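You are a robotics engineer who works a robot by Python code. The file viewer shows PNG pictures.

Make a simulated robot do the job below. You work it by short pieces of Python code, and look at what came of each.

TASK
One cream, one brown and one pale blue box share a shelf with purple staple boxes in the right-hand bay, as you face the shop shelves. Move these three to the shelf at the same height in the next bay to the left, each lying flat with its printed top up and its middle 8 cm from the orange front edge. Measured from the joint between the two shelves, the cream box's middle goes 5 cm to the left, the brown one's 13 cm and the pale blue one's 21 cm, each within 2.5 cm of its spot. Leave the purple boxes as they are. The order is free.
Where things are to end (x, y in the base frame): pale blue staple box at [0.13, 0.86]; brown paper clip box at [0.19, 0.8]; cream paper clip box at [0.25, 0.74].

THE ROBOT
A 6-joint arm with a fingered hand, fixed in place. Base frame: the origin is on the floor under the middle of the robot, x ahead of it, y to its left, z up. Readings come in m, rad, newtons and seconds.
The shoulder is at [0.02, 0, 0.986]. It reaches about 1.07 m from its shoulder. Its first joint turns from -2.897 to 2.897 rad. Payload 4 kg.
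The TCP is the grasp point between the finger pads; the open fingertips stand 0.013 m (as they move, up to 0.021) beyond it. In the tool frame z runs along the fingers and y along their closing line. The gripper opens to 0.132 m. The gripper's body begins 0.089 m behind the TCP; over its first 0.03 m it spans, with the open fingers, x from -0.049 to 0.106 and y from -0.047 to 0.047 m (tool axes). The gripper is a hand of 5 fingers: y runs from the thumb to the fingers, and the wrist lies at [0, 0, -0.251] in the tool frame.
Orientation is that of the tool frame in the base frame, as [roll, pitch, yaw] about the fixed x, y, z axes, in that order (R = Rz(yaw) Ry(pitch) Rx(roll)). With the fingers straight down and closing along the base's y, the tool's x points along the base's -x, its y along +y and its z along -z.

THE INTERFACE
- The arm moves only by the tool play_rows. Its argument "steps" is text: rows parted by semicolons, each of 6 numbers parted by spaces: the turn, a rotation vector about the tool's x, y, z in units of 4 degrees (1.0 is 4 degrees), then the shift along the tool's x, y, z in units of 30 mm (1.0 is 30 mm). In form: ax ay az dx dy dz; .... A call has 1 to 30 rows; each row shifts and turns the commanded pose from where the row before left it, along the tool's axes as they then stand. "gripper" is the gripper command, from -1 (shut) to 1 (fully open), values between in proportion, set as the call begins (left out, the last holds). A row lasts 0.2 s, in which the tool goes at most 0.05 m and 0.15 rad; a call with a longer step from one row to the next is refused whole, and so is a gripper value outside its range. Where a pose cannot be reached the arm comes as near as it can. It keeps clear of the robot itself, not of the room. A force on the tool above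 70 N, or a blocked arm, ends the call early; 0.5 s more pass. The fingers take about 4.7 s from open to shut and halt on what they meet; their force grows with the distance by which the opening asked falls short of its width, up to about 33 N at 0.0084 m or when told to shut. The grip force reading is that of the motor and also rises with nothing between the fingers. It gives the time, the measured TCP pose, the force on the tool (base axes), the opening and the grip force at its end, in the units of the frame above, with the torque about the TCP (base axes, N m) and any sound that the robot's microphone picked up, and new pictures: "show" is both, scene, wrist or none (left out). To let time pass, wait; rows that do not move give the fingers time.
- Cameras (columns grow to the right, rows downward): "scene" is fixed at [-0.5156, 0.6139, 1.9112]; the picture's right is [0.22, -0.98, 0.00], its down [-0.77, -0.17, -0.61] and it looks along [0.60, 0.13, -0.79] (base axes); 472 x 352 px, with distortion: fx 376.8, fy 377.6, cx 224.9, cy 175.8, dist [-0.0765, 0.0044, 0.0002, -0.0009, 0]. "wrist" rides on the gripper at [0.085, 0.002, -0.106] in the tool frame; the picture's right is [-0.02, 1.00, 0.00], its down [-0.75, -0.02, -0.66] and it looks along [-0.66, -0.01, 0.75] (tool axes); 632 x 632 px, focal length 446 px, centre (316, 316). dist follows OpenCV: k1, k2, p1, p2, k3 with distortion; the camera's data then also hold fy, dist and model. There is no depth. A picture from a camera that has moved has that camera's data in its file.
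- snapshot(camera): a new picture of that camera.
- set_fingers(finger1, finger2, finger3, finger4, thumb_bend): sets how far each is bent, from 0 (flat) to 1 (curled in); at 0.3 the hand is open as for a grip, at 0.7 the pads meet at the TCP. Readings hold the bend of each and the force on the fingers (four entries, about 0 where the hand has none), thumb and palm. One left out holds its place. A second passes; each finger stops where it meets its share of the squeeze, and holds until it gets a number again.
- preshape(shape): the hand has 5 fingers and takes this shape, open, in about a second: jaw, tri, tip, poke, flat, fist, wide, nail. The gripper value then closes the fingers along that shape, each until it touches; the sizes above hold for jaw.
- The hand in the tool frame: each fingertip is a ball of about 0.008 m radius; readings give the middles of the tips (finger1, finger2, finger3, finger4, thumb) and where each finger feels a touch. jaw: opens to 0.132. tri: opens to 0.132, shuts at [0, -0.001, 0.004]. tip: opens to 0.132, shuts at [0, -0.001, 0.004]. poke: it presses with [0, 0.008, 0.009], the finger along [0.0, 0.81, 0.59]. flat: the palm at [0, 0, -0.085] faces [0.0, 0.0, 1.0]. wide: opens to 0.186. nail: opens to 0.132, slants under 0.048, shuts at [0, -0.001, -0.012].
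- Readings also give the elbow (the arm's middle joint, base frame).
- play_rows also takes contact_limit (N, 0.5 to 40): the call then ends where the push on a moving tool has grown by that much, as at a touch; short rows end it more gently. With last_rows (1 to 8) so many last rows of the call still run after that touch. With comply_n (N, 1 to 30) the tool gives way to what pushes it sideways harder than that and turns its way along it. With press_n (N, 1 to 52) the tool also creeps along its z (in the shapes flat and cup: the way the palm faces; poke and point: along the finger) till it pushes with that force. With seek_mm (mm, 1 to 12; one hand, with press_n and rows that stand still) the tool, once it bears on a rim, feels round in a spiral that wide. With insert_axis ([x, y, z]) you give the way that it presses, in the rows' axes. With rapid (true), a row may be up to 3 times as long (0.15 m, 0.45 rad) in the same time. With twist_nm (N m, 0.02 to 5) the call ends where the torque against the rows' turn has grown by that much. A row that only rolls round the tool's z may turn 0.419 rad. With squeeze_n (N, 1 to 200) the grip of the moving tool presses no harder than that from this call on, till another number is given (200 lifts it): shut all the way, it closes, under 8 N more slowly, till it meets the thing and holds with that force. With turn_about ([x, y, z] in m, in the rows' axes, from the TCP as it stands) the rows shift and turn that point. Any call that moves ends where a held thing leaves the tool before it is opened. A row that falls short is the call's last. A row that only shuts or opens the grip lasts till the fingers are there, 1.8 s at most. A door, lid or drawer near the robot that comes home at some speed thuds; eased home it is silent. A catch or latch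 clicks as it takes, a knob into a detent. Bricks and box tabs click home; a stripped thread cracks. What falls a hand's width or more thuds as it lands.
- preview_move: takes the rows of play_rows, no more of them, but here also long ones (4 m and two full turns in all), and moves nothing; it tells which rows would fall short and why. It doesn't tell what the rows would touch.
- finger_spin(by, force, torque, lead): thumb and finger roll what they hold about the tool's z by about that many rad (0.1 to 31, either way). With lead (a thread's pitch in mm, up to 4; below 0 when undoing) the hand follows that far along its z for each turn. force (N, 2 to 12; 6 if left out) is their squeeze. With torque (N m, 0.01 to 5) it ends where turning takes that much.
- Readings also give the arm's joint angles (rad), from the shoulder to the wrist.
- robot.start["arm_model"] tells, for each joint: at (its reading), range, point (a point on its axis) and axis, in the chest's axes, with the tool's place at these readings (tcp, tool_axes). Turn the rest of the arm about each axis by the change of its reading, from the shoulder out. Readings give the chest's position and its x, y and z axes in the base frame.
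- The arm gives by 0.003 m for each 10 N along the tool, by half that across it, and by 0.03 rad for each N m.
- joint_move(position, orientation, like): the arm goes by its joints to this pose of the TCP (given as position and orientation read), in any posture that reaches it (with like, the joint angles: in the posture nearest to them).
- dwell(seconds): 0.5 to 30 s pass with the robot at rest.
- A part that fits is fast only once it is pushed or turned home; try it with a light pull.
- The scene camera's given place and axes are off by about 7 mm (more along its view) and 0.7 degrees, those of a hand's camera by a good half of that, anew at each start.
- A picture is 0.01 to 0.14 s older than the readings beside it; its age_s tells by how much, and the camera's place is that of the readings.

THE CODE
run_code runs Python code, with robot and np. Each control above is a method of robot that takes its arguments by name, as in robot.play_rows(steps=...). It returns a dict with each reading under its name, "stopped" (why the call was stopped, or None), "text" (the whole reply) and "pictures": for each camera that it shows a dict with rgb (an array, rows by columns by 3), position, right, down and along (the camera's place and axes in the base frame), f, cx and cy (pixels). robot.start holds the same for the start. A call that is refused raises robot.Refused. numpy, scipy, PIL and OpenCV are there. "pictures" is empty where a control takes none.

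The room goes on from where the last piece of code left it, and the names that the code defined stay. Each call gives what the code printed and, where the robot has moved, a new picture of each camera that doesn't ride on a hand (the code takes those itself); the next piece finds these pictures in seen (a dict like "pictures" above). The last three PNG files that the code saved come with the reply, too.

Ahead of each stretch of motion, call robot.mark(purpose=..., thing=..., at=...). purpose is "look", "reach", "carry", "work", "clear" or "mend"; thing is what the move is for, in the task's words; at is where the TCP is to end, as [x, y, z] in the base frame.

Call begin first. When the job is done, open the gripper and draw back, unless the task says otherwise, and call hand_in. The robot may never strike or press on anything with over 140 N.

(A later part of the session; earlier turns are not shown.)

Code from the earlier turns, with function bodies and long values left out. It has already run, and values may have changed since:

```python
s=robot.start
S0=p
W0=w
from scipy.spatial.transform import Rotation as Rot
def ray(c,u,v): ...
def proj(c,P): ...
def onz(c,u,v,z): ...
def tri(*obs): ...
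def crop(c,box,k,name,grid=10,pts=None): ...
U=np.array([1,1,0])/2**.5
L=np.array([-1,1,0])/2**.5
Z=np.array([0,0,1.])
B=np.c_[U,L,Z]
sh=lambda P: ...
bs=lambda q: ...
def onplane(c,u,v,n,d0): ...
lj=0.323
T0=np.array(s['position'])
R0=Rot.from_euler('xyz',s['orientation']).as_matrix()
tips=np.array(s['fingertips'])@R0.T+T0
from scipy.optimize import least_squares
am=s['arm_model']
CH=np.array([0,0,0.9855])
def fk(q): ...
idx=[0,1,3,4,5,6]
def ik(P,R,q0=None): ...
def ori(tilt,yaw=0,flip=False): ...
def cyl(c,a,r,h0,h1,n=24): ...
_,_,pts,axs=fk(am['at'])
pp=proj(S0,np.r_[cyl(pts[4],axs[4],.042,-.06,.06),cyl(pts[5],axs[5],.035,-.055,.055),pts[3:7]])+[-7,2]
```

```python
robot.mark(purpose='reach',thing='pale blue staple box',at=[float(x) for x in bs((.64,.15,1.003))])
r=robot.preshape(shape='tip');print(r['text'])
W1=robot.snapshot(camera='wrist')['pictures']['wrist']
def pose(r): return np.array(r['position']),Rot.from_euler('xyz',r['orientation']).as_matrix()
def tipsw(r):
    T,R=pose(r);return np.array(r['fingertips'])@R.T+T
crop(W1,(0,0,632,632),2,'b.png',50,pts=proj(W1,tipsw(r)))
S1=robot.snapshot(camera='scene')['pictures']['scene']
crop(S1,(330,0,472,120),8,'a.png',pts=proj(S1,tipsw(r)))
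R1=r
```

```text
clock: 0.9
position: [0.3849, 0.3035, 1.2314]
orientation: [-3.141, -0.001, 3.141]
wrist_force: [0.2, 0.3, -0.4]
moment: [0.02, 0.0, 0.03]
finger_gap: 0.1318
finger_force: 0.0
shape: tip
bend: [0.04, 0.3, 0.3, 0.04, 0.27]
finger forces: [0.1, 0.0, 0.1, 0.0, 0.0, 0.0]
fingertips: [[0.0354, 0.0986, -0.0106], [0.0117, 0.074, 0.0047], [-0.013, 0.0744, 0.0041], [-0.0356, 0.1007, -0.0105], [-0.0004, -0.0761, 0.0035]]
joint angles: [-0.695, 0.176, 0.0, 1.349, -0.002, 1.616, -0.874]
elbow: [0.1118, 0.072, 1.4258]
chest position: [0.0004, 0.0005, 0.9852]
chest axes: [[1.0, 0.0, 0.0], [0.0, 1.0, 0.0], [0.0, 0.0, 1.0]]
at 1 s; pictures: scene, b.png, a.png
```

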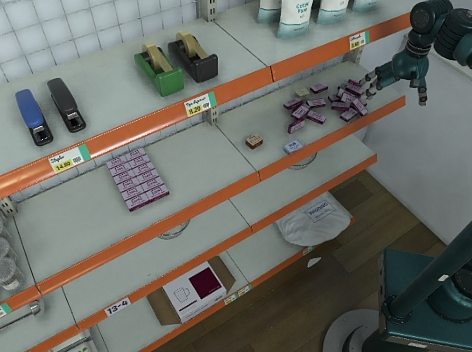

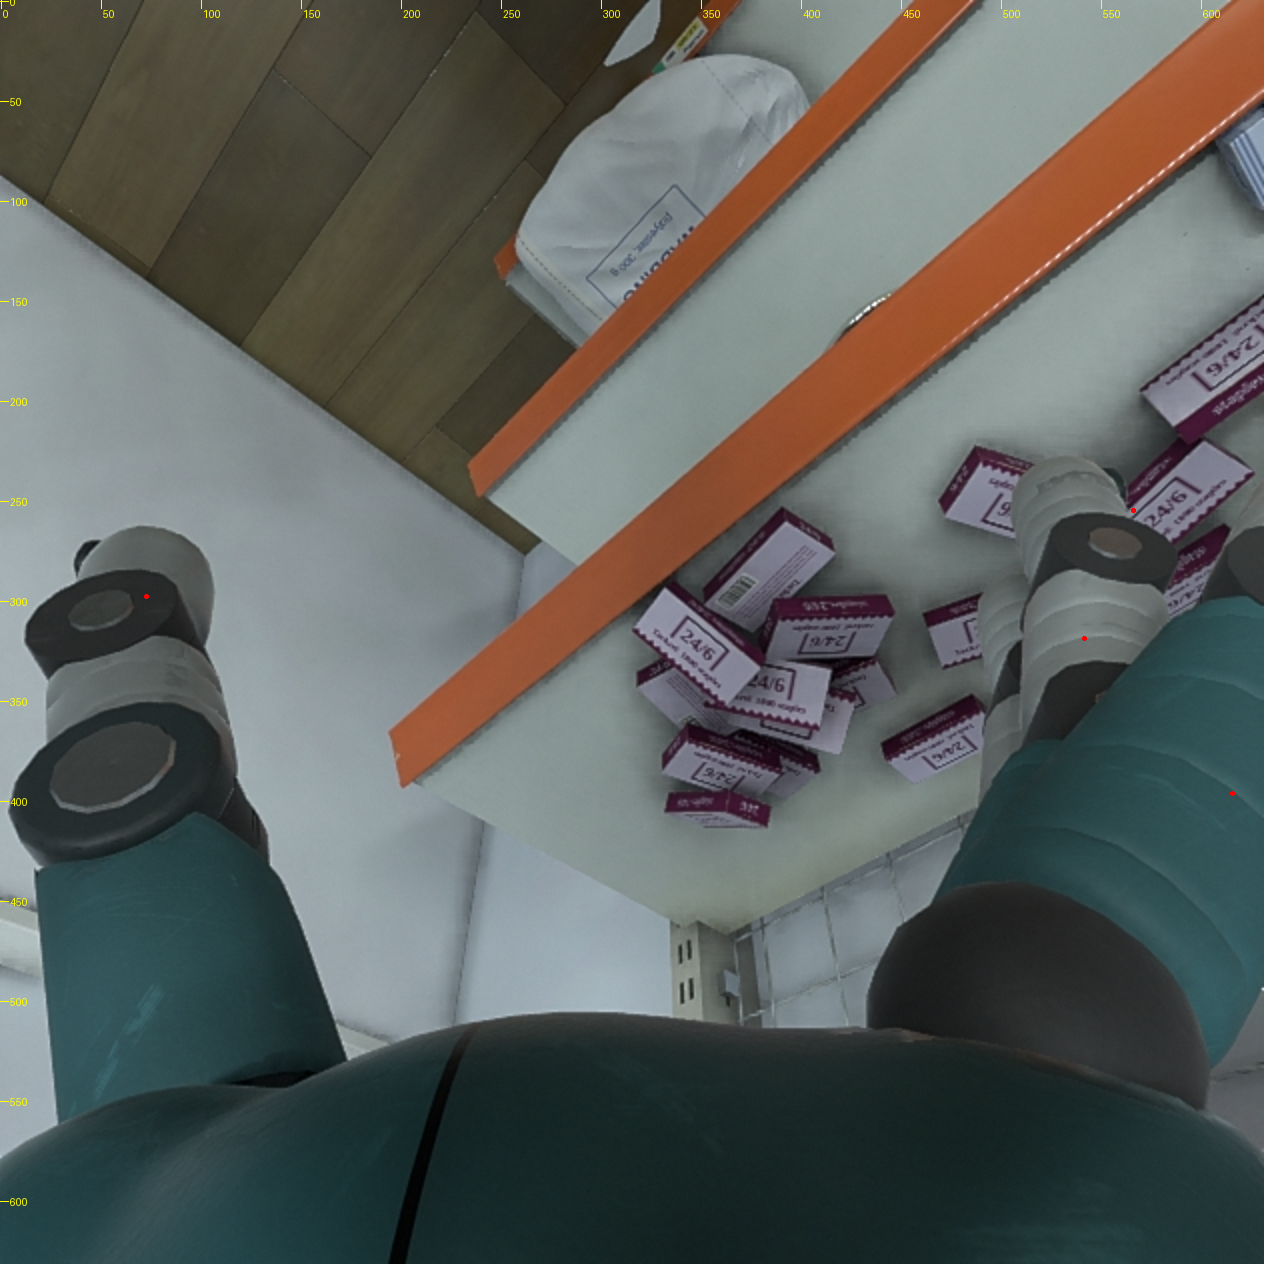

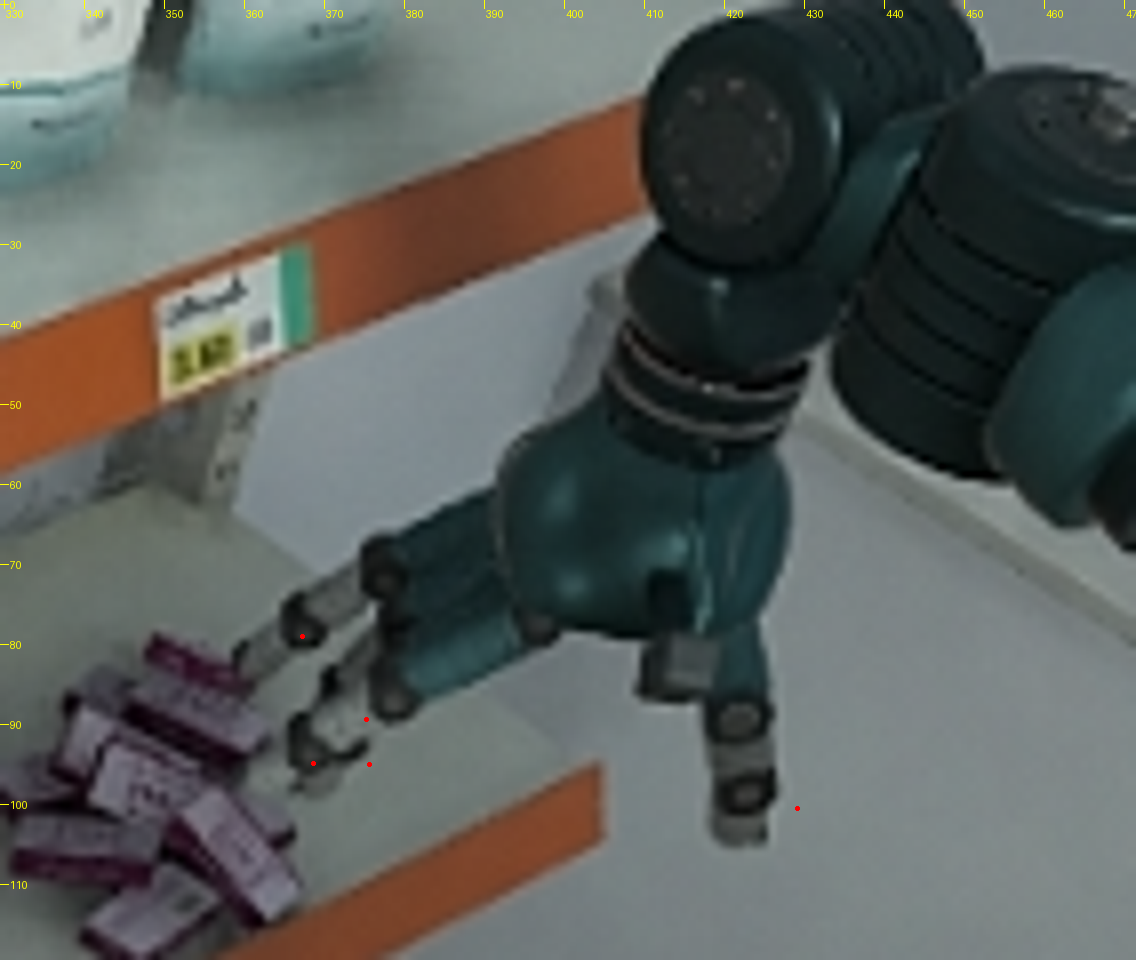

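```python
from scipy.spatial.transform import Slerp
from scipy.interpolate import PchipInterpolator
CUR=dict(P=np.array(am['tcp'])+CH,R=np.array(am['tool_axes']).T,q=np.array(am['at']))
CUR['R']=Rot.from_matrix(CUR['R']).as_matrix()
def path(wps,v=0.035,w=0.11,nmin=2):
    Ps=np.array([CUR['P']]+[p for p,_ in wps]);Rs=Rot.from_matrix([CUR['R']]+[r for _,r in wps])
    seg=np.array([max(np.linalg.norm(Ps[i+1]-Ps[i])/v,(Rs[i].inv()*Rs[i+1]).magnitude()/w,1e-3) for i in range(len(wps))])
    t=np.r_[0,np.cumsum(seg)];n=max(nmin,int(np.ceil(t[-1]*1.3)))
    x=np.linspace(0,1,n+1);x=0.4*x+0.6*(3*x*x-2*x**3);tt=np.clip(x*t[-1],0,t[-1])
    return PchipInterpolator(t,Ps@B)(tt)@B.T,Slerp(t,Rs)(tt).as_matrix()
def torows(Pp,Rp):
    rows=[]
    for i in range(len(Pp)-1):
        a=np.degrees(Rot.from_matrix(Rp[i].T@Rp[i+1]).as_rotvec())/4;d=Rp[i].T@(Pp[i+1]-Pp[i])/.03
        rows.append(' '.join('%.4f'%x for x in np.r_[a,d]))
    return rows
def clear(Pp,Rp):
    q=CUR['q'];out=[]
    for P,R in zip(Pp,Rp):
        q,e=ik(P,R,q);_,_,pt,ax=fk(q)
        c=sh(np.r_[cyl(pt[4],ax[4],.044,-.05,.05),cyl(pt[4],ax[4],.044,-.02,.02),cyl(pt[5],ax[5],.038,-.056,.056),cyl(pt[6],ax[6],.04,0,.04),cyl(P,R[:,2],.055,-.14,-.09)])
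        du=np.maximum(.598-c[:,0],0);dz=np.maximum(1.34-c[:,2],0)
        out.append((np.hypot(du,dz).min(),e,q[3]))
    out=np.array(out);return dict(upper=out[:,0].min().round(3),ikerr=out[:,1].max().round(4),elbow=out[:,2].min().round(2))
def brief(r):
    T,R=pose(r);print('stopped',r['stopped'],'t',r['clock'],'shelf pos',sh(T),'cmd',sh(CUR['P']),'rot err',np.degrees(Rot.from_matrix(R@CUR['R'].T).as_rotvec()).round(2))
    for k in('wrist_force','finger_gap','finger_force','bend','finger forces','fingertips','joint angles'):print(' ',k,r.get(k))
    for k in r:
        if k not in s and k not in('text','pictures'):print(' *',k,r[k])
LOG=[]
def go(wps,v=0.035,w=0.11,nmin=2,dry=False,extra=0,**kw):
    Pp,Rp=path(wps,v,w,nmin);rows=torows(Pp,Rp)+['0 0 0 0 0 0']*extra;c=clear(Pp,Rp);print(len(rows),'rows',c)
    if dry: print(robot.preview_move(steps='; '.join(rows))['text']);return Pp,Rp
    assert c['upper']>0.008 and c['ikerr']<0.002
    r=robot.play_rows(steps='; '.join(rows),**kw)
    if r['stopped']: CUR['P'],CUR['R']=pose(r)
    else: CUR['P'],CUR['R']=Pp[-1],Rp[-1]
    CUR['q']=np.array(r['joint angles']);brief(r);LOG.append(r);return r
gv=lambda gap:gap/0.132*2-1
def wr(): return robot.snapshot(camera='wrist')['pictures']['wrist']
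def sc(): return robot.snapshot(camera='scene')['pictures']['scene']
wp=[(bs((.605,.15,1.085)),ori(20))]
go(wp,dry=True)
R2=go(wp,gripper=gv(.08))
W2=wr();S2=sc()
crop(W2,(0,0,632,632),2,'b.png',50,pts=proj(W2,tipsw(R2)))
crop(S2,(230,40,400,190),7,'a.png',pts=proj(S2,tipsw(R2)))
```

```text
11 rows {'upper': np.float64(0.034), 'ikerr': np.float64(0.0), 'elbow': np.float64(1.35)}
would fall short: row 3, 4, 5, 6, 7, 8, 9, 10, 11 (row 3: joint 4 at its end (1 is at the shoulder); short by 0.009 m and 0.035 rad; another posture of the arm reaches the last pose)
fingertips at the last pose, as now bent (base frame): [[0.225, 0.579, 1.082], [0.263, 0.58, 1.076], [0.279, 0.595, 1.084], [0.272, 0.625, 1.106], [0.376, 0.481, 1.082]]
11 rows {'upper': np.float64(0.034), 'ikerr': np.float64(0.0), 'elbow': np.float64(1.35)}
stopped None t 2.7 shelf pos [ 0.5106 -0.0182  1.2042] cmd [0.605 0.15  1.085] rot err [ -6.54  15.82 -36.25]
  wrist_force [0.1, 0.0, -0.2]
  finger_gap 0.0783
  finger_force 0.0
  bend [0.01, 0.46, 0.46, 0.01, 0.46]
  finger forces [0.1, 0.0, 0.0, 0.1, 0.1, 0.0]
  fingertips [[0.0351, 0.1003, -0.0108], [0.0119, 0.0466, 0.0055], [-0.0123, 0.0468, 0.0049], [-0.0347, 0.1005, -0.0107], [0.0003, -0.05, 0.0036]]
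  joint angles [-0.824, 0.188, 0.0, 1.408, 0.22, 1.485, -1.112]
 * out of reach, approached as far as the arm can row 3 (row 3: joint 4 at its end (1 is at the shoulder); short by 0.009 m and 0.035 rad)
 * joints allow a turn about the tool's z of [2.618, -3.316]
at 3 s; pictures: scene, b.png, a.png
```

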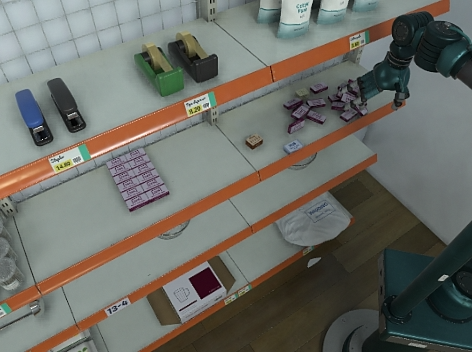

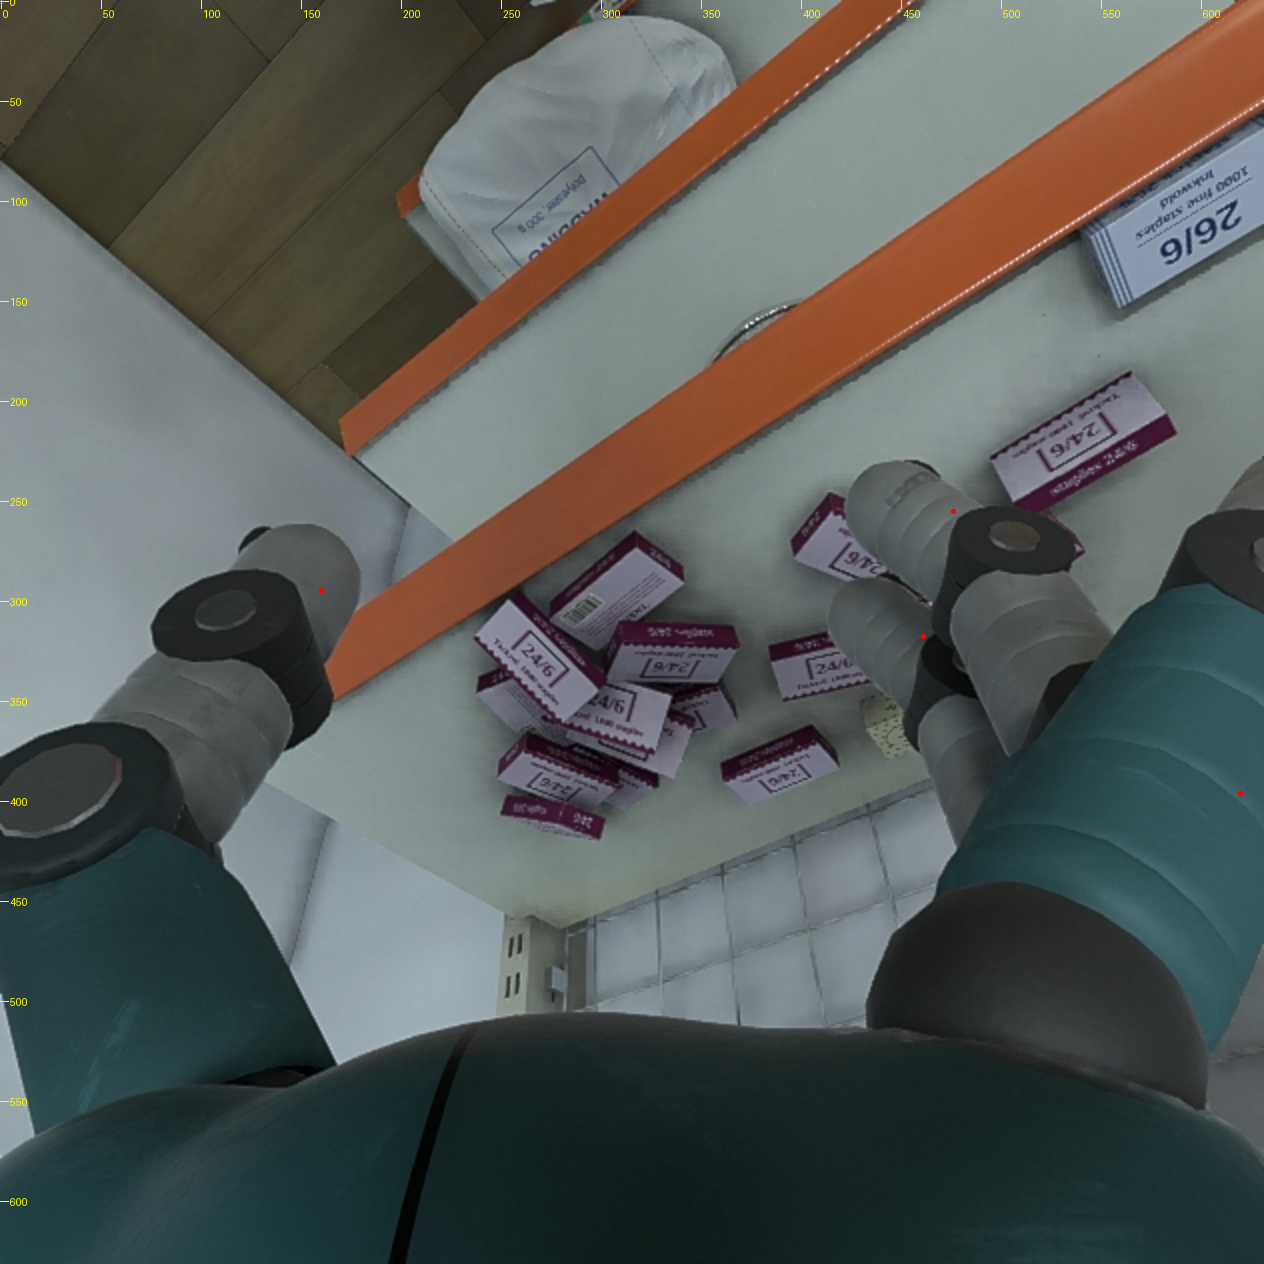

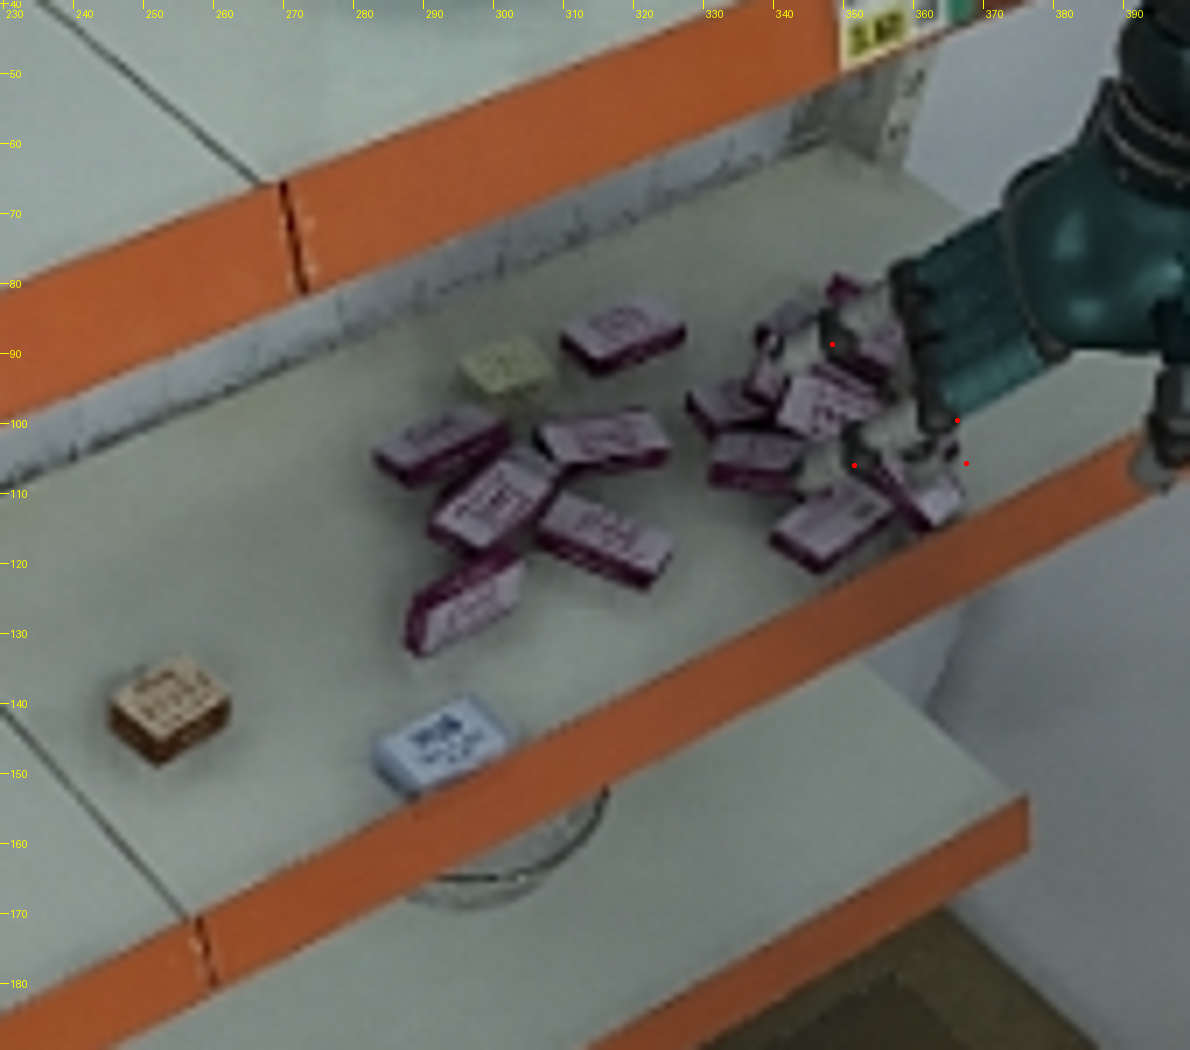

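```python
CUR['P'],CUR['R']=pose(R2);CUR['q']=np.array(R2['joint angles'])
def jpath(P,R,n):
    q0,_=ik(CUR['P'],CUR['R'],CUR['q']);q1,e=ik(P,R,[-1.1,.45,0,1.6,.1,.7,-1.4]);assert e<1e-4
    x=np.linspace(0,1,n+1);x=0.4*x+0.6*(3*x*x-2*x**3)
    o=[fk(q0+(q1-q0)*t)[:2] for t in x]
    Pp=np.array([a for a,_ in o]);Rp=Rot.from_matrix([b for _,b in o]).as_matrix();Pp[0]=CUR['P'];Rp[0]=CUR['R']
    print(q0,q1);return Pp,Rp
def run(Pp,Rp,dry=False,extra=0,**kw):
    rows=torows(Pp,Rp)+['0 0 0 0 0 0']*extra;c=clear(Pp,Rp);print(len(rows),'rows',c)
    pv=robot.preview_move(steps='; '.join(rows))
    if dry: print(pv);return
    if 'would fall short: row' in pv['text'] or c['upper']<0.008: print(pv['text']);raise RuntimeError('not run')
    r=robot.play_rows(steps='; '.join(rows),**kw)
    if r['stopped'] or 'out of reach' in r['text']: CUR['P'],CUR['R']=pose(r)
    else: CUR['P'],CUR['R']=Pp[-1],Rp[-1]
    CUR['q']=np.array(r['joint angles']);brief(r);LOG.append(r);return r
def go(wps,v=0.035,w=0.11,nmin=2,**kw): return run(*path(wps,v,w,nmin),**kw)
Pp,Rp=jpath(bs((.605,.15,1.085)),ori(20),9)
print(sh(Pp));run(Pp,Rp,dry=True)
print(np.array(R2['fingertips'])@Rp[-1].T+Pp[-1])
```

```text
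[-0.8224  0.1895  0.      1.4088  0.2128  1.4843 -1.1052] [-1.1286  0.3222  0.      1.5951  0.1828  0.8861 -1.389 ]
[[ 0.5106 -0.0182  1.2042]
 [ 0.5194 -0.0096  1.196 ]
 [ 0.5323  0.0042  1.1836]
 [ 0.5472  0.0227  1.1683]
 [ 0.5624  0.0449  1.1514]
 [ 0.5762  0.0694  1.1342]
 [ 0.5877  0.0944  1.1178]
 [ 0.5963  0.1178  1.1035]
 [ 0.6019  0.1371  1.0923]
 [ 0.605   0.15    1.085 ]]
9 rows {'upper': np.float64(0.028), 'ikerr': np.float64(0.0), 'elbow': np.float64(1.41)}
{'stopped': None, 'text': 'every row is in reach\nfingertips at the last pose, as now bent (base frame): [[0.224, 0.578, 1.083], [0.281, 0.559, 1.076], [0.297, 0.575, 1.085], [0.27, 0.625, 1.107], [0.358, 0.498, 1.083]]', 'every row is in reach': '', 'fingertips at the last pose, as now bent (base frame)': [[0.224, 0.578, 1.083], [0.281, 0.559, 1.076], [0.297, 0.575, 1.085], [0.27, 0.625, 1.107], [0.358, 0.498, 1.083]], 'pictures': {}}
[[0.2249 0.5789 1.0831]
 [0.2822 0.5602 1.0758]
 [0.298  0.5763 1.0846]
 [0.2711 0.6254 1.1069]
 [0.3578 0.4992 1.0815]]
at 3 s; pictures: scene
```

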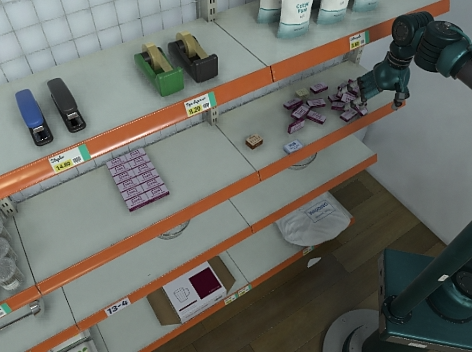

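```python
R3=run(Pp,Rp)
W3=wr();S3=sc()
crop(W3,(0,0,632,632),2,'b.png',50,pts=proj(W3,tipsw(R3)))
crop(S3,(230,40,400,190),7,'a.png',pts=proj(S3,tipsw(R3)))
```

```text
9 rows {'upper': np.float64(0.028), 'ikerr': np.float64(0.0), 'elbow': np.float64(1.41)}
stopped None t 5.0 shelf pos [0.6026 0.1508 1.0853] cmd [0.605 0.15  1.085] rot err [-0.37 -0.21 -0.25]
  wrist_force [-0.8, -0.2, 0.2]
  finger_gap 0.0788
  finger_force 0.2
  bend [0.01, 0.46, 0.46, 0.01, 0.46]
  finger forces [0.1, 0.0, 0.0, 0.0, 0.0, 0.0]
  fingertips [[0.0348, 0.1025, -0.011], [0.0129, 0.048, 0.0049], [-0.012, 0.0477, 0.006], [-0.0348, 0.1021, -0.0112], [0.0002, -0.05, 0.0024]]
  joint angles [-1.136, 0.321, 0.0, 1.595, 0.197, 0.89, -1.393]
 * joints allow a turn about the tool's z of [4.363, -1.571]
at 5 s; pictures: scene, b.png, a.png
```

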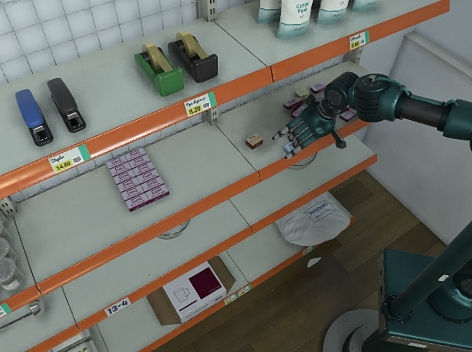

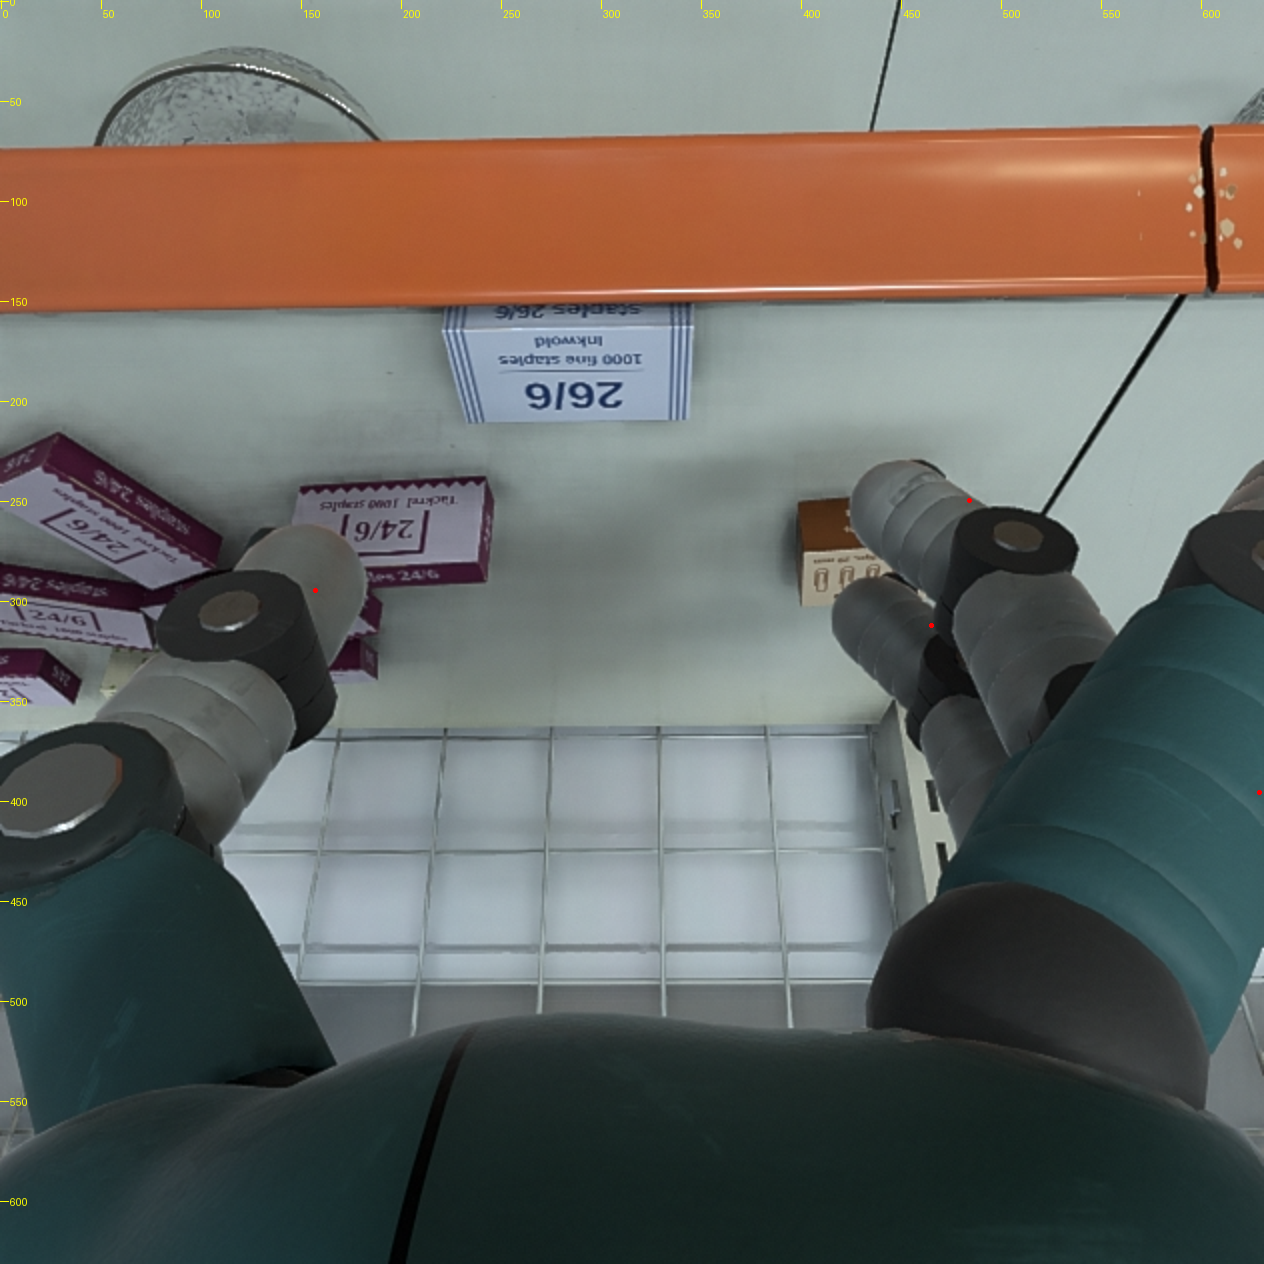

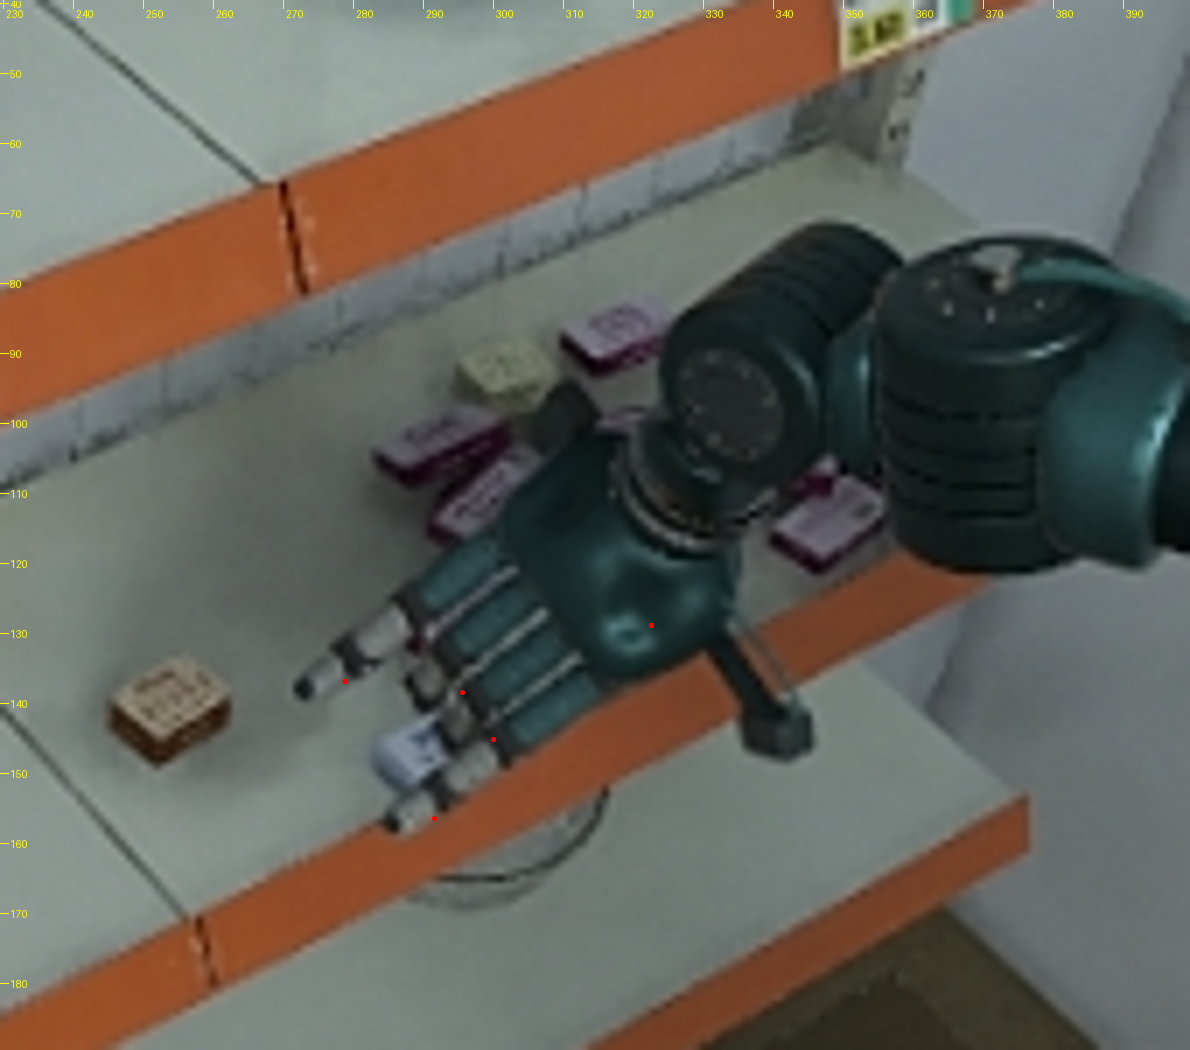

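```python
crop(W3,(120,130,370,310),5,'a.png',10)
crop(W2,(470,30,632,270),5,'b.png',10)
crop(W1,(430,30,632,400),4,'c.png',10)
```

```text
at 5 s; pictures: a.png, b.png, c.png
```

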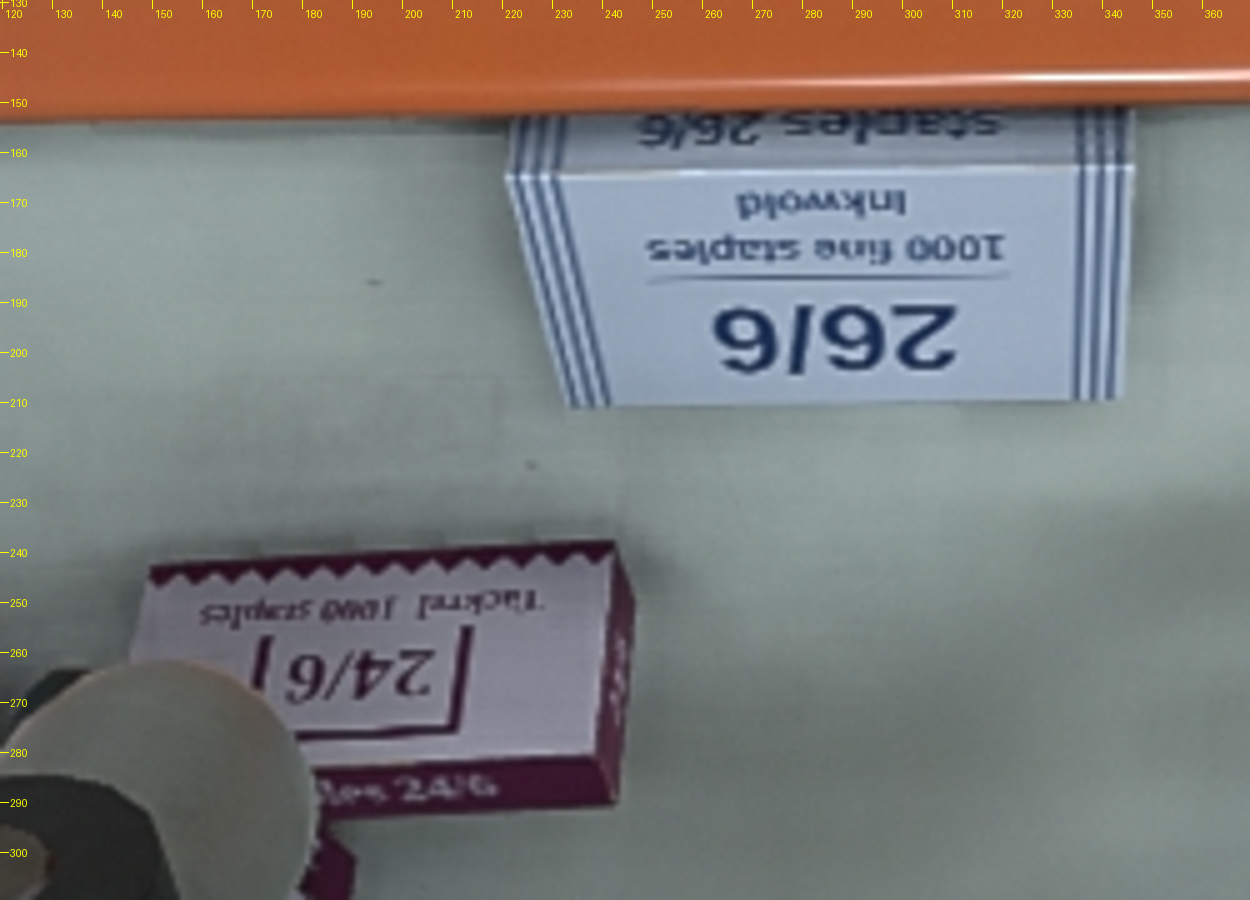

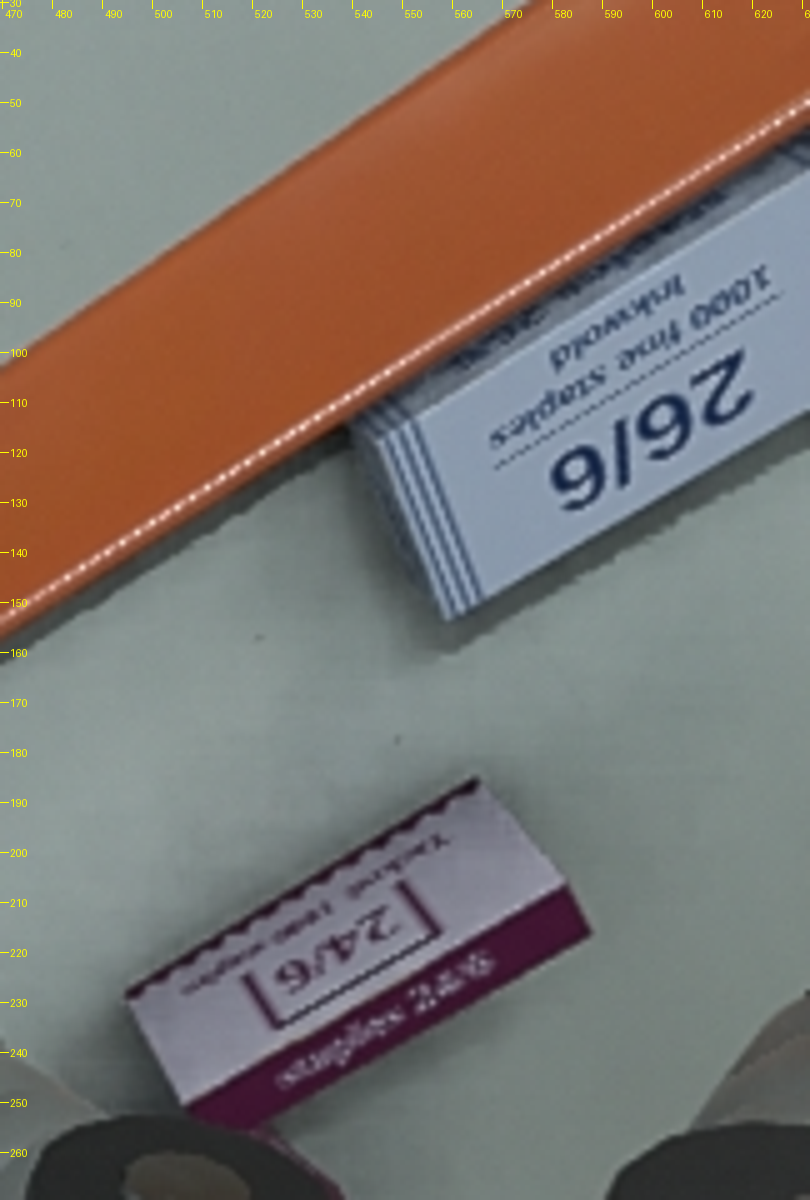

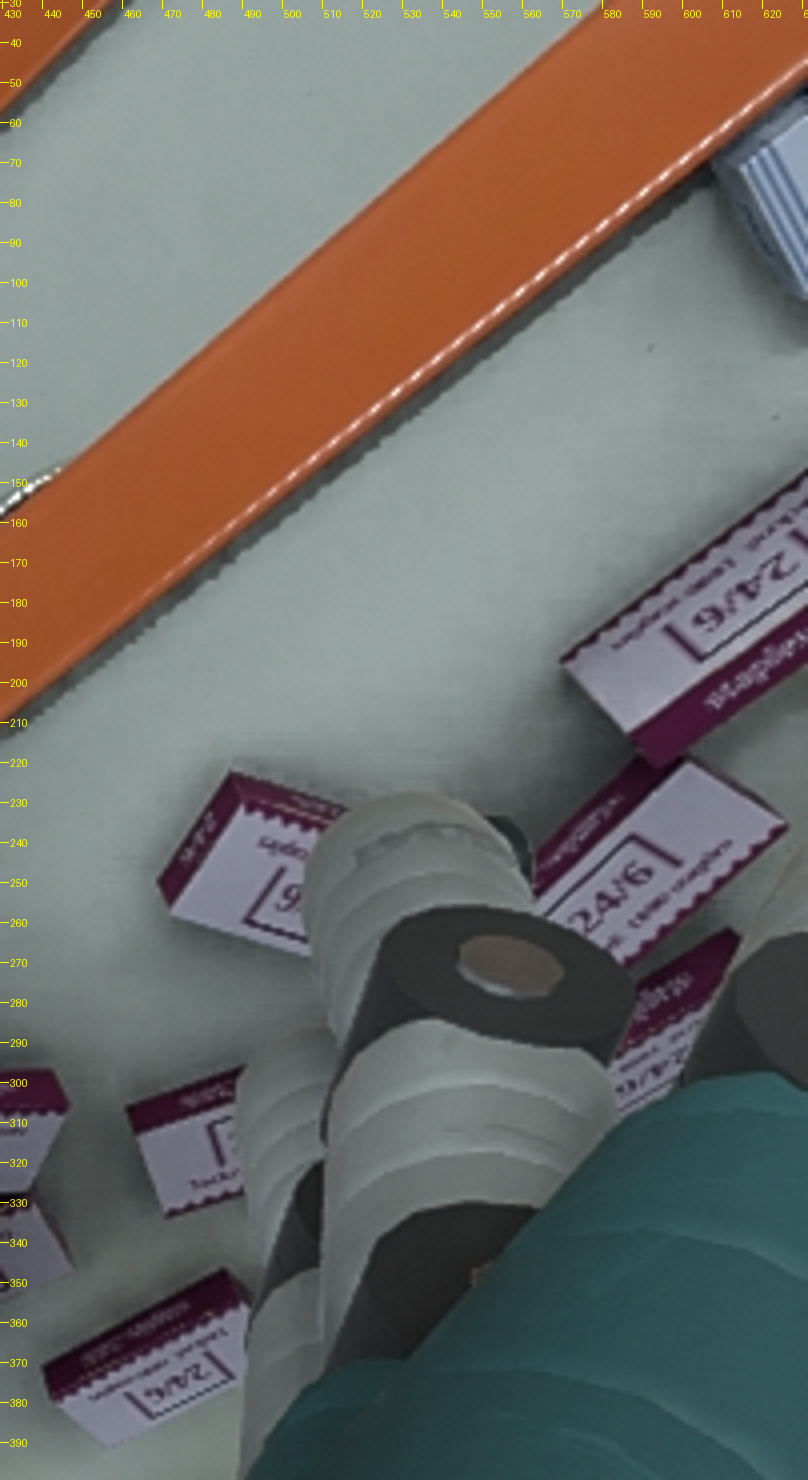

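```python
crop(W3,(0,200,200,380),6,'a.png',10)
crop(W2,(340,220,500,420),6,'b.png',10)
crop(W3,(380,50,632,350),4,'c.png',10)
```

```text
at 5 s; pictures: a.png, b.png, c.png
```

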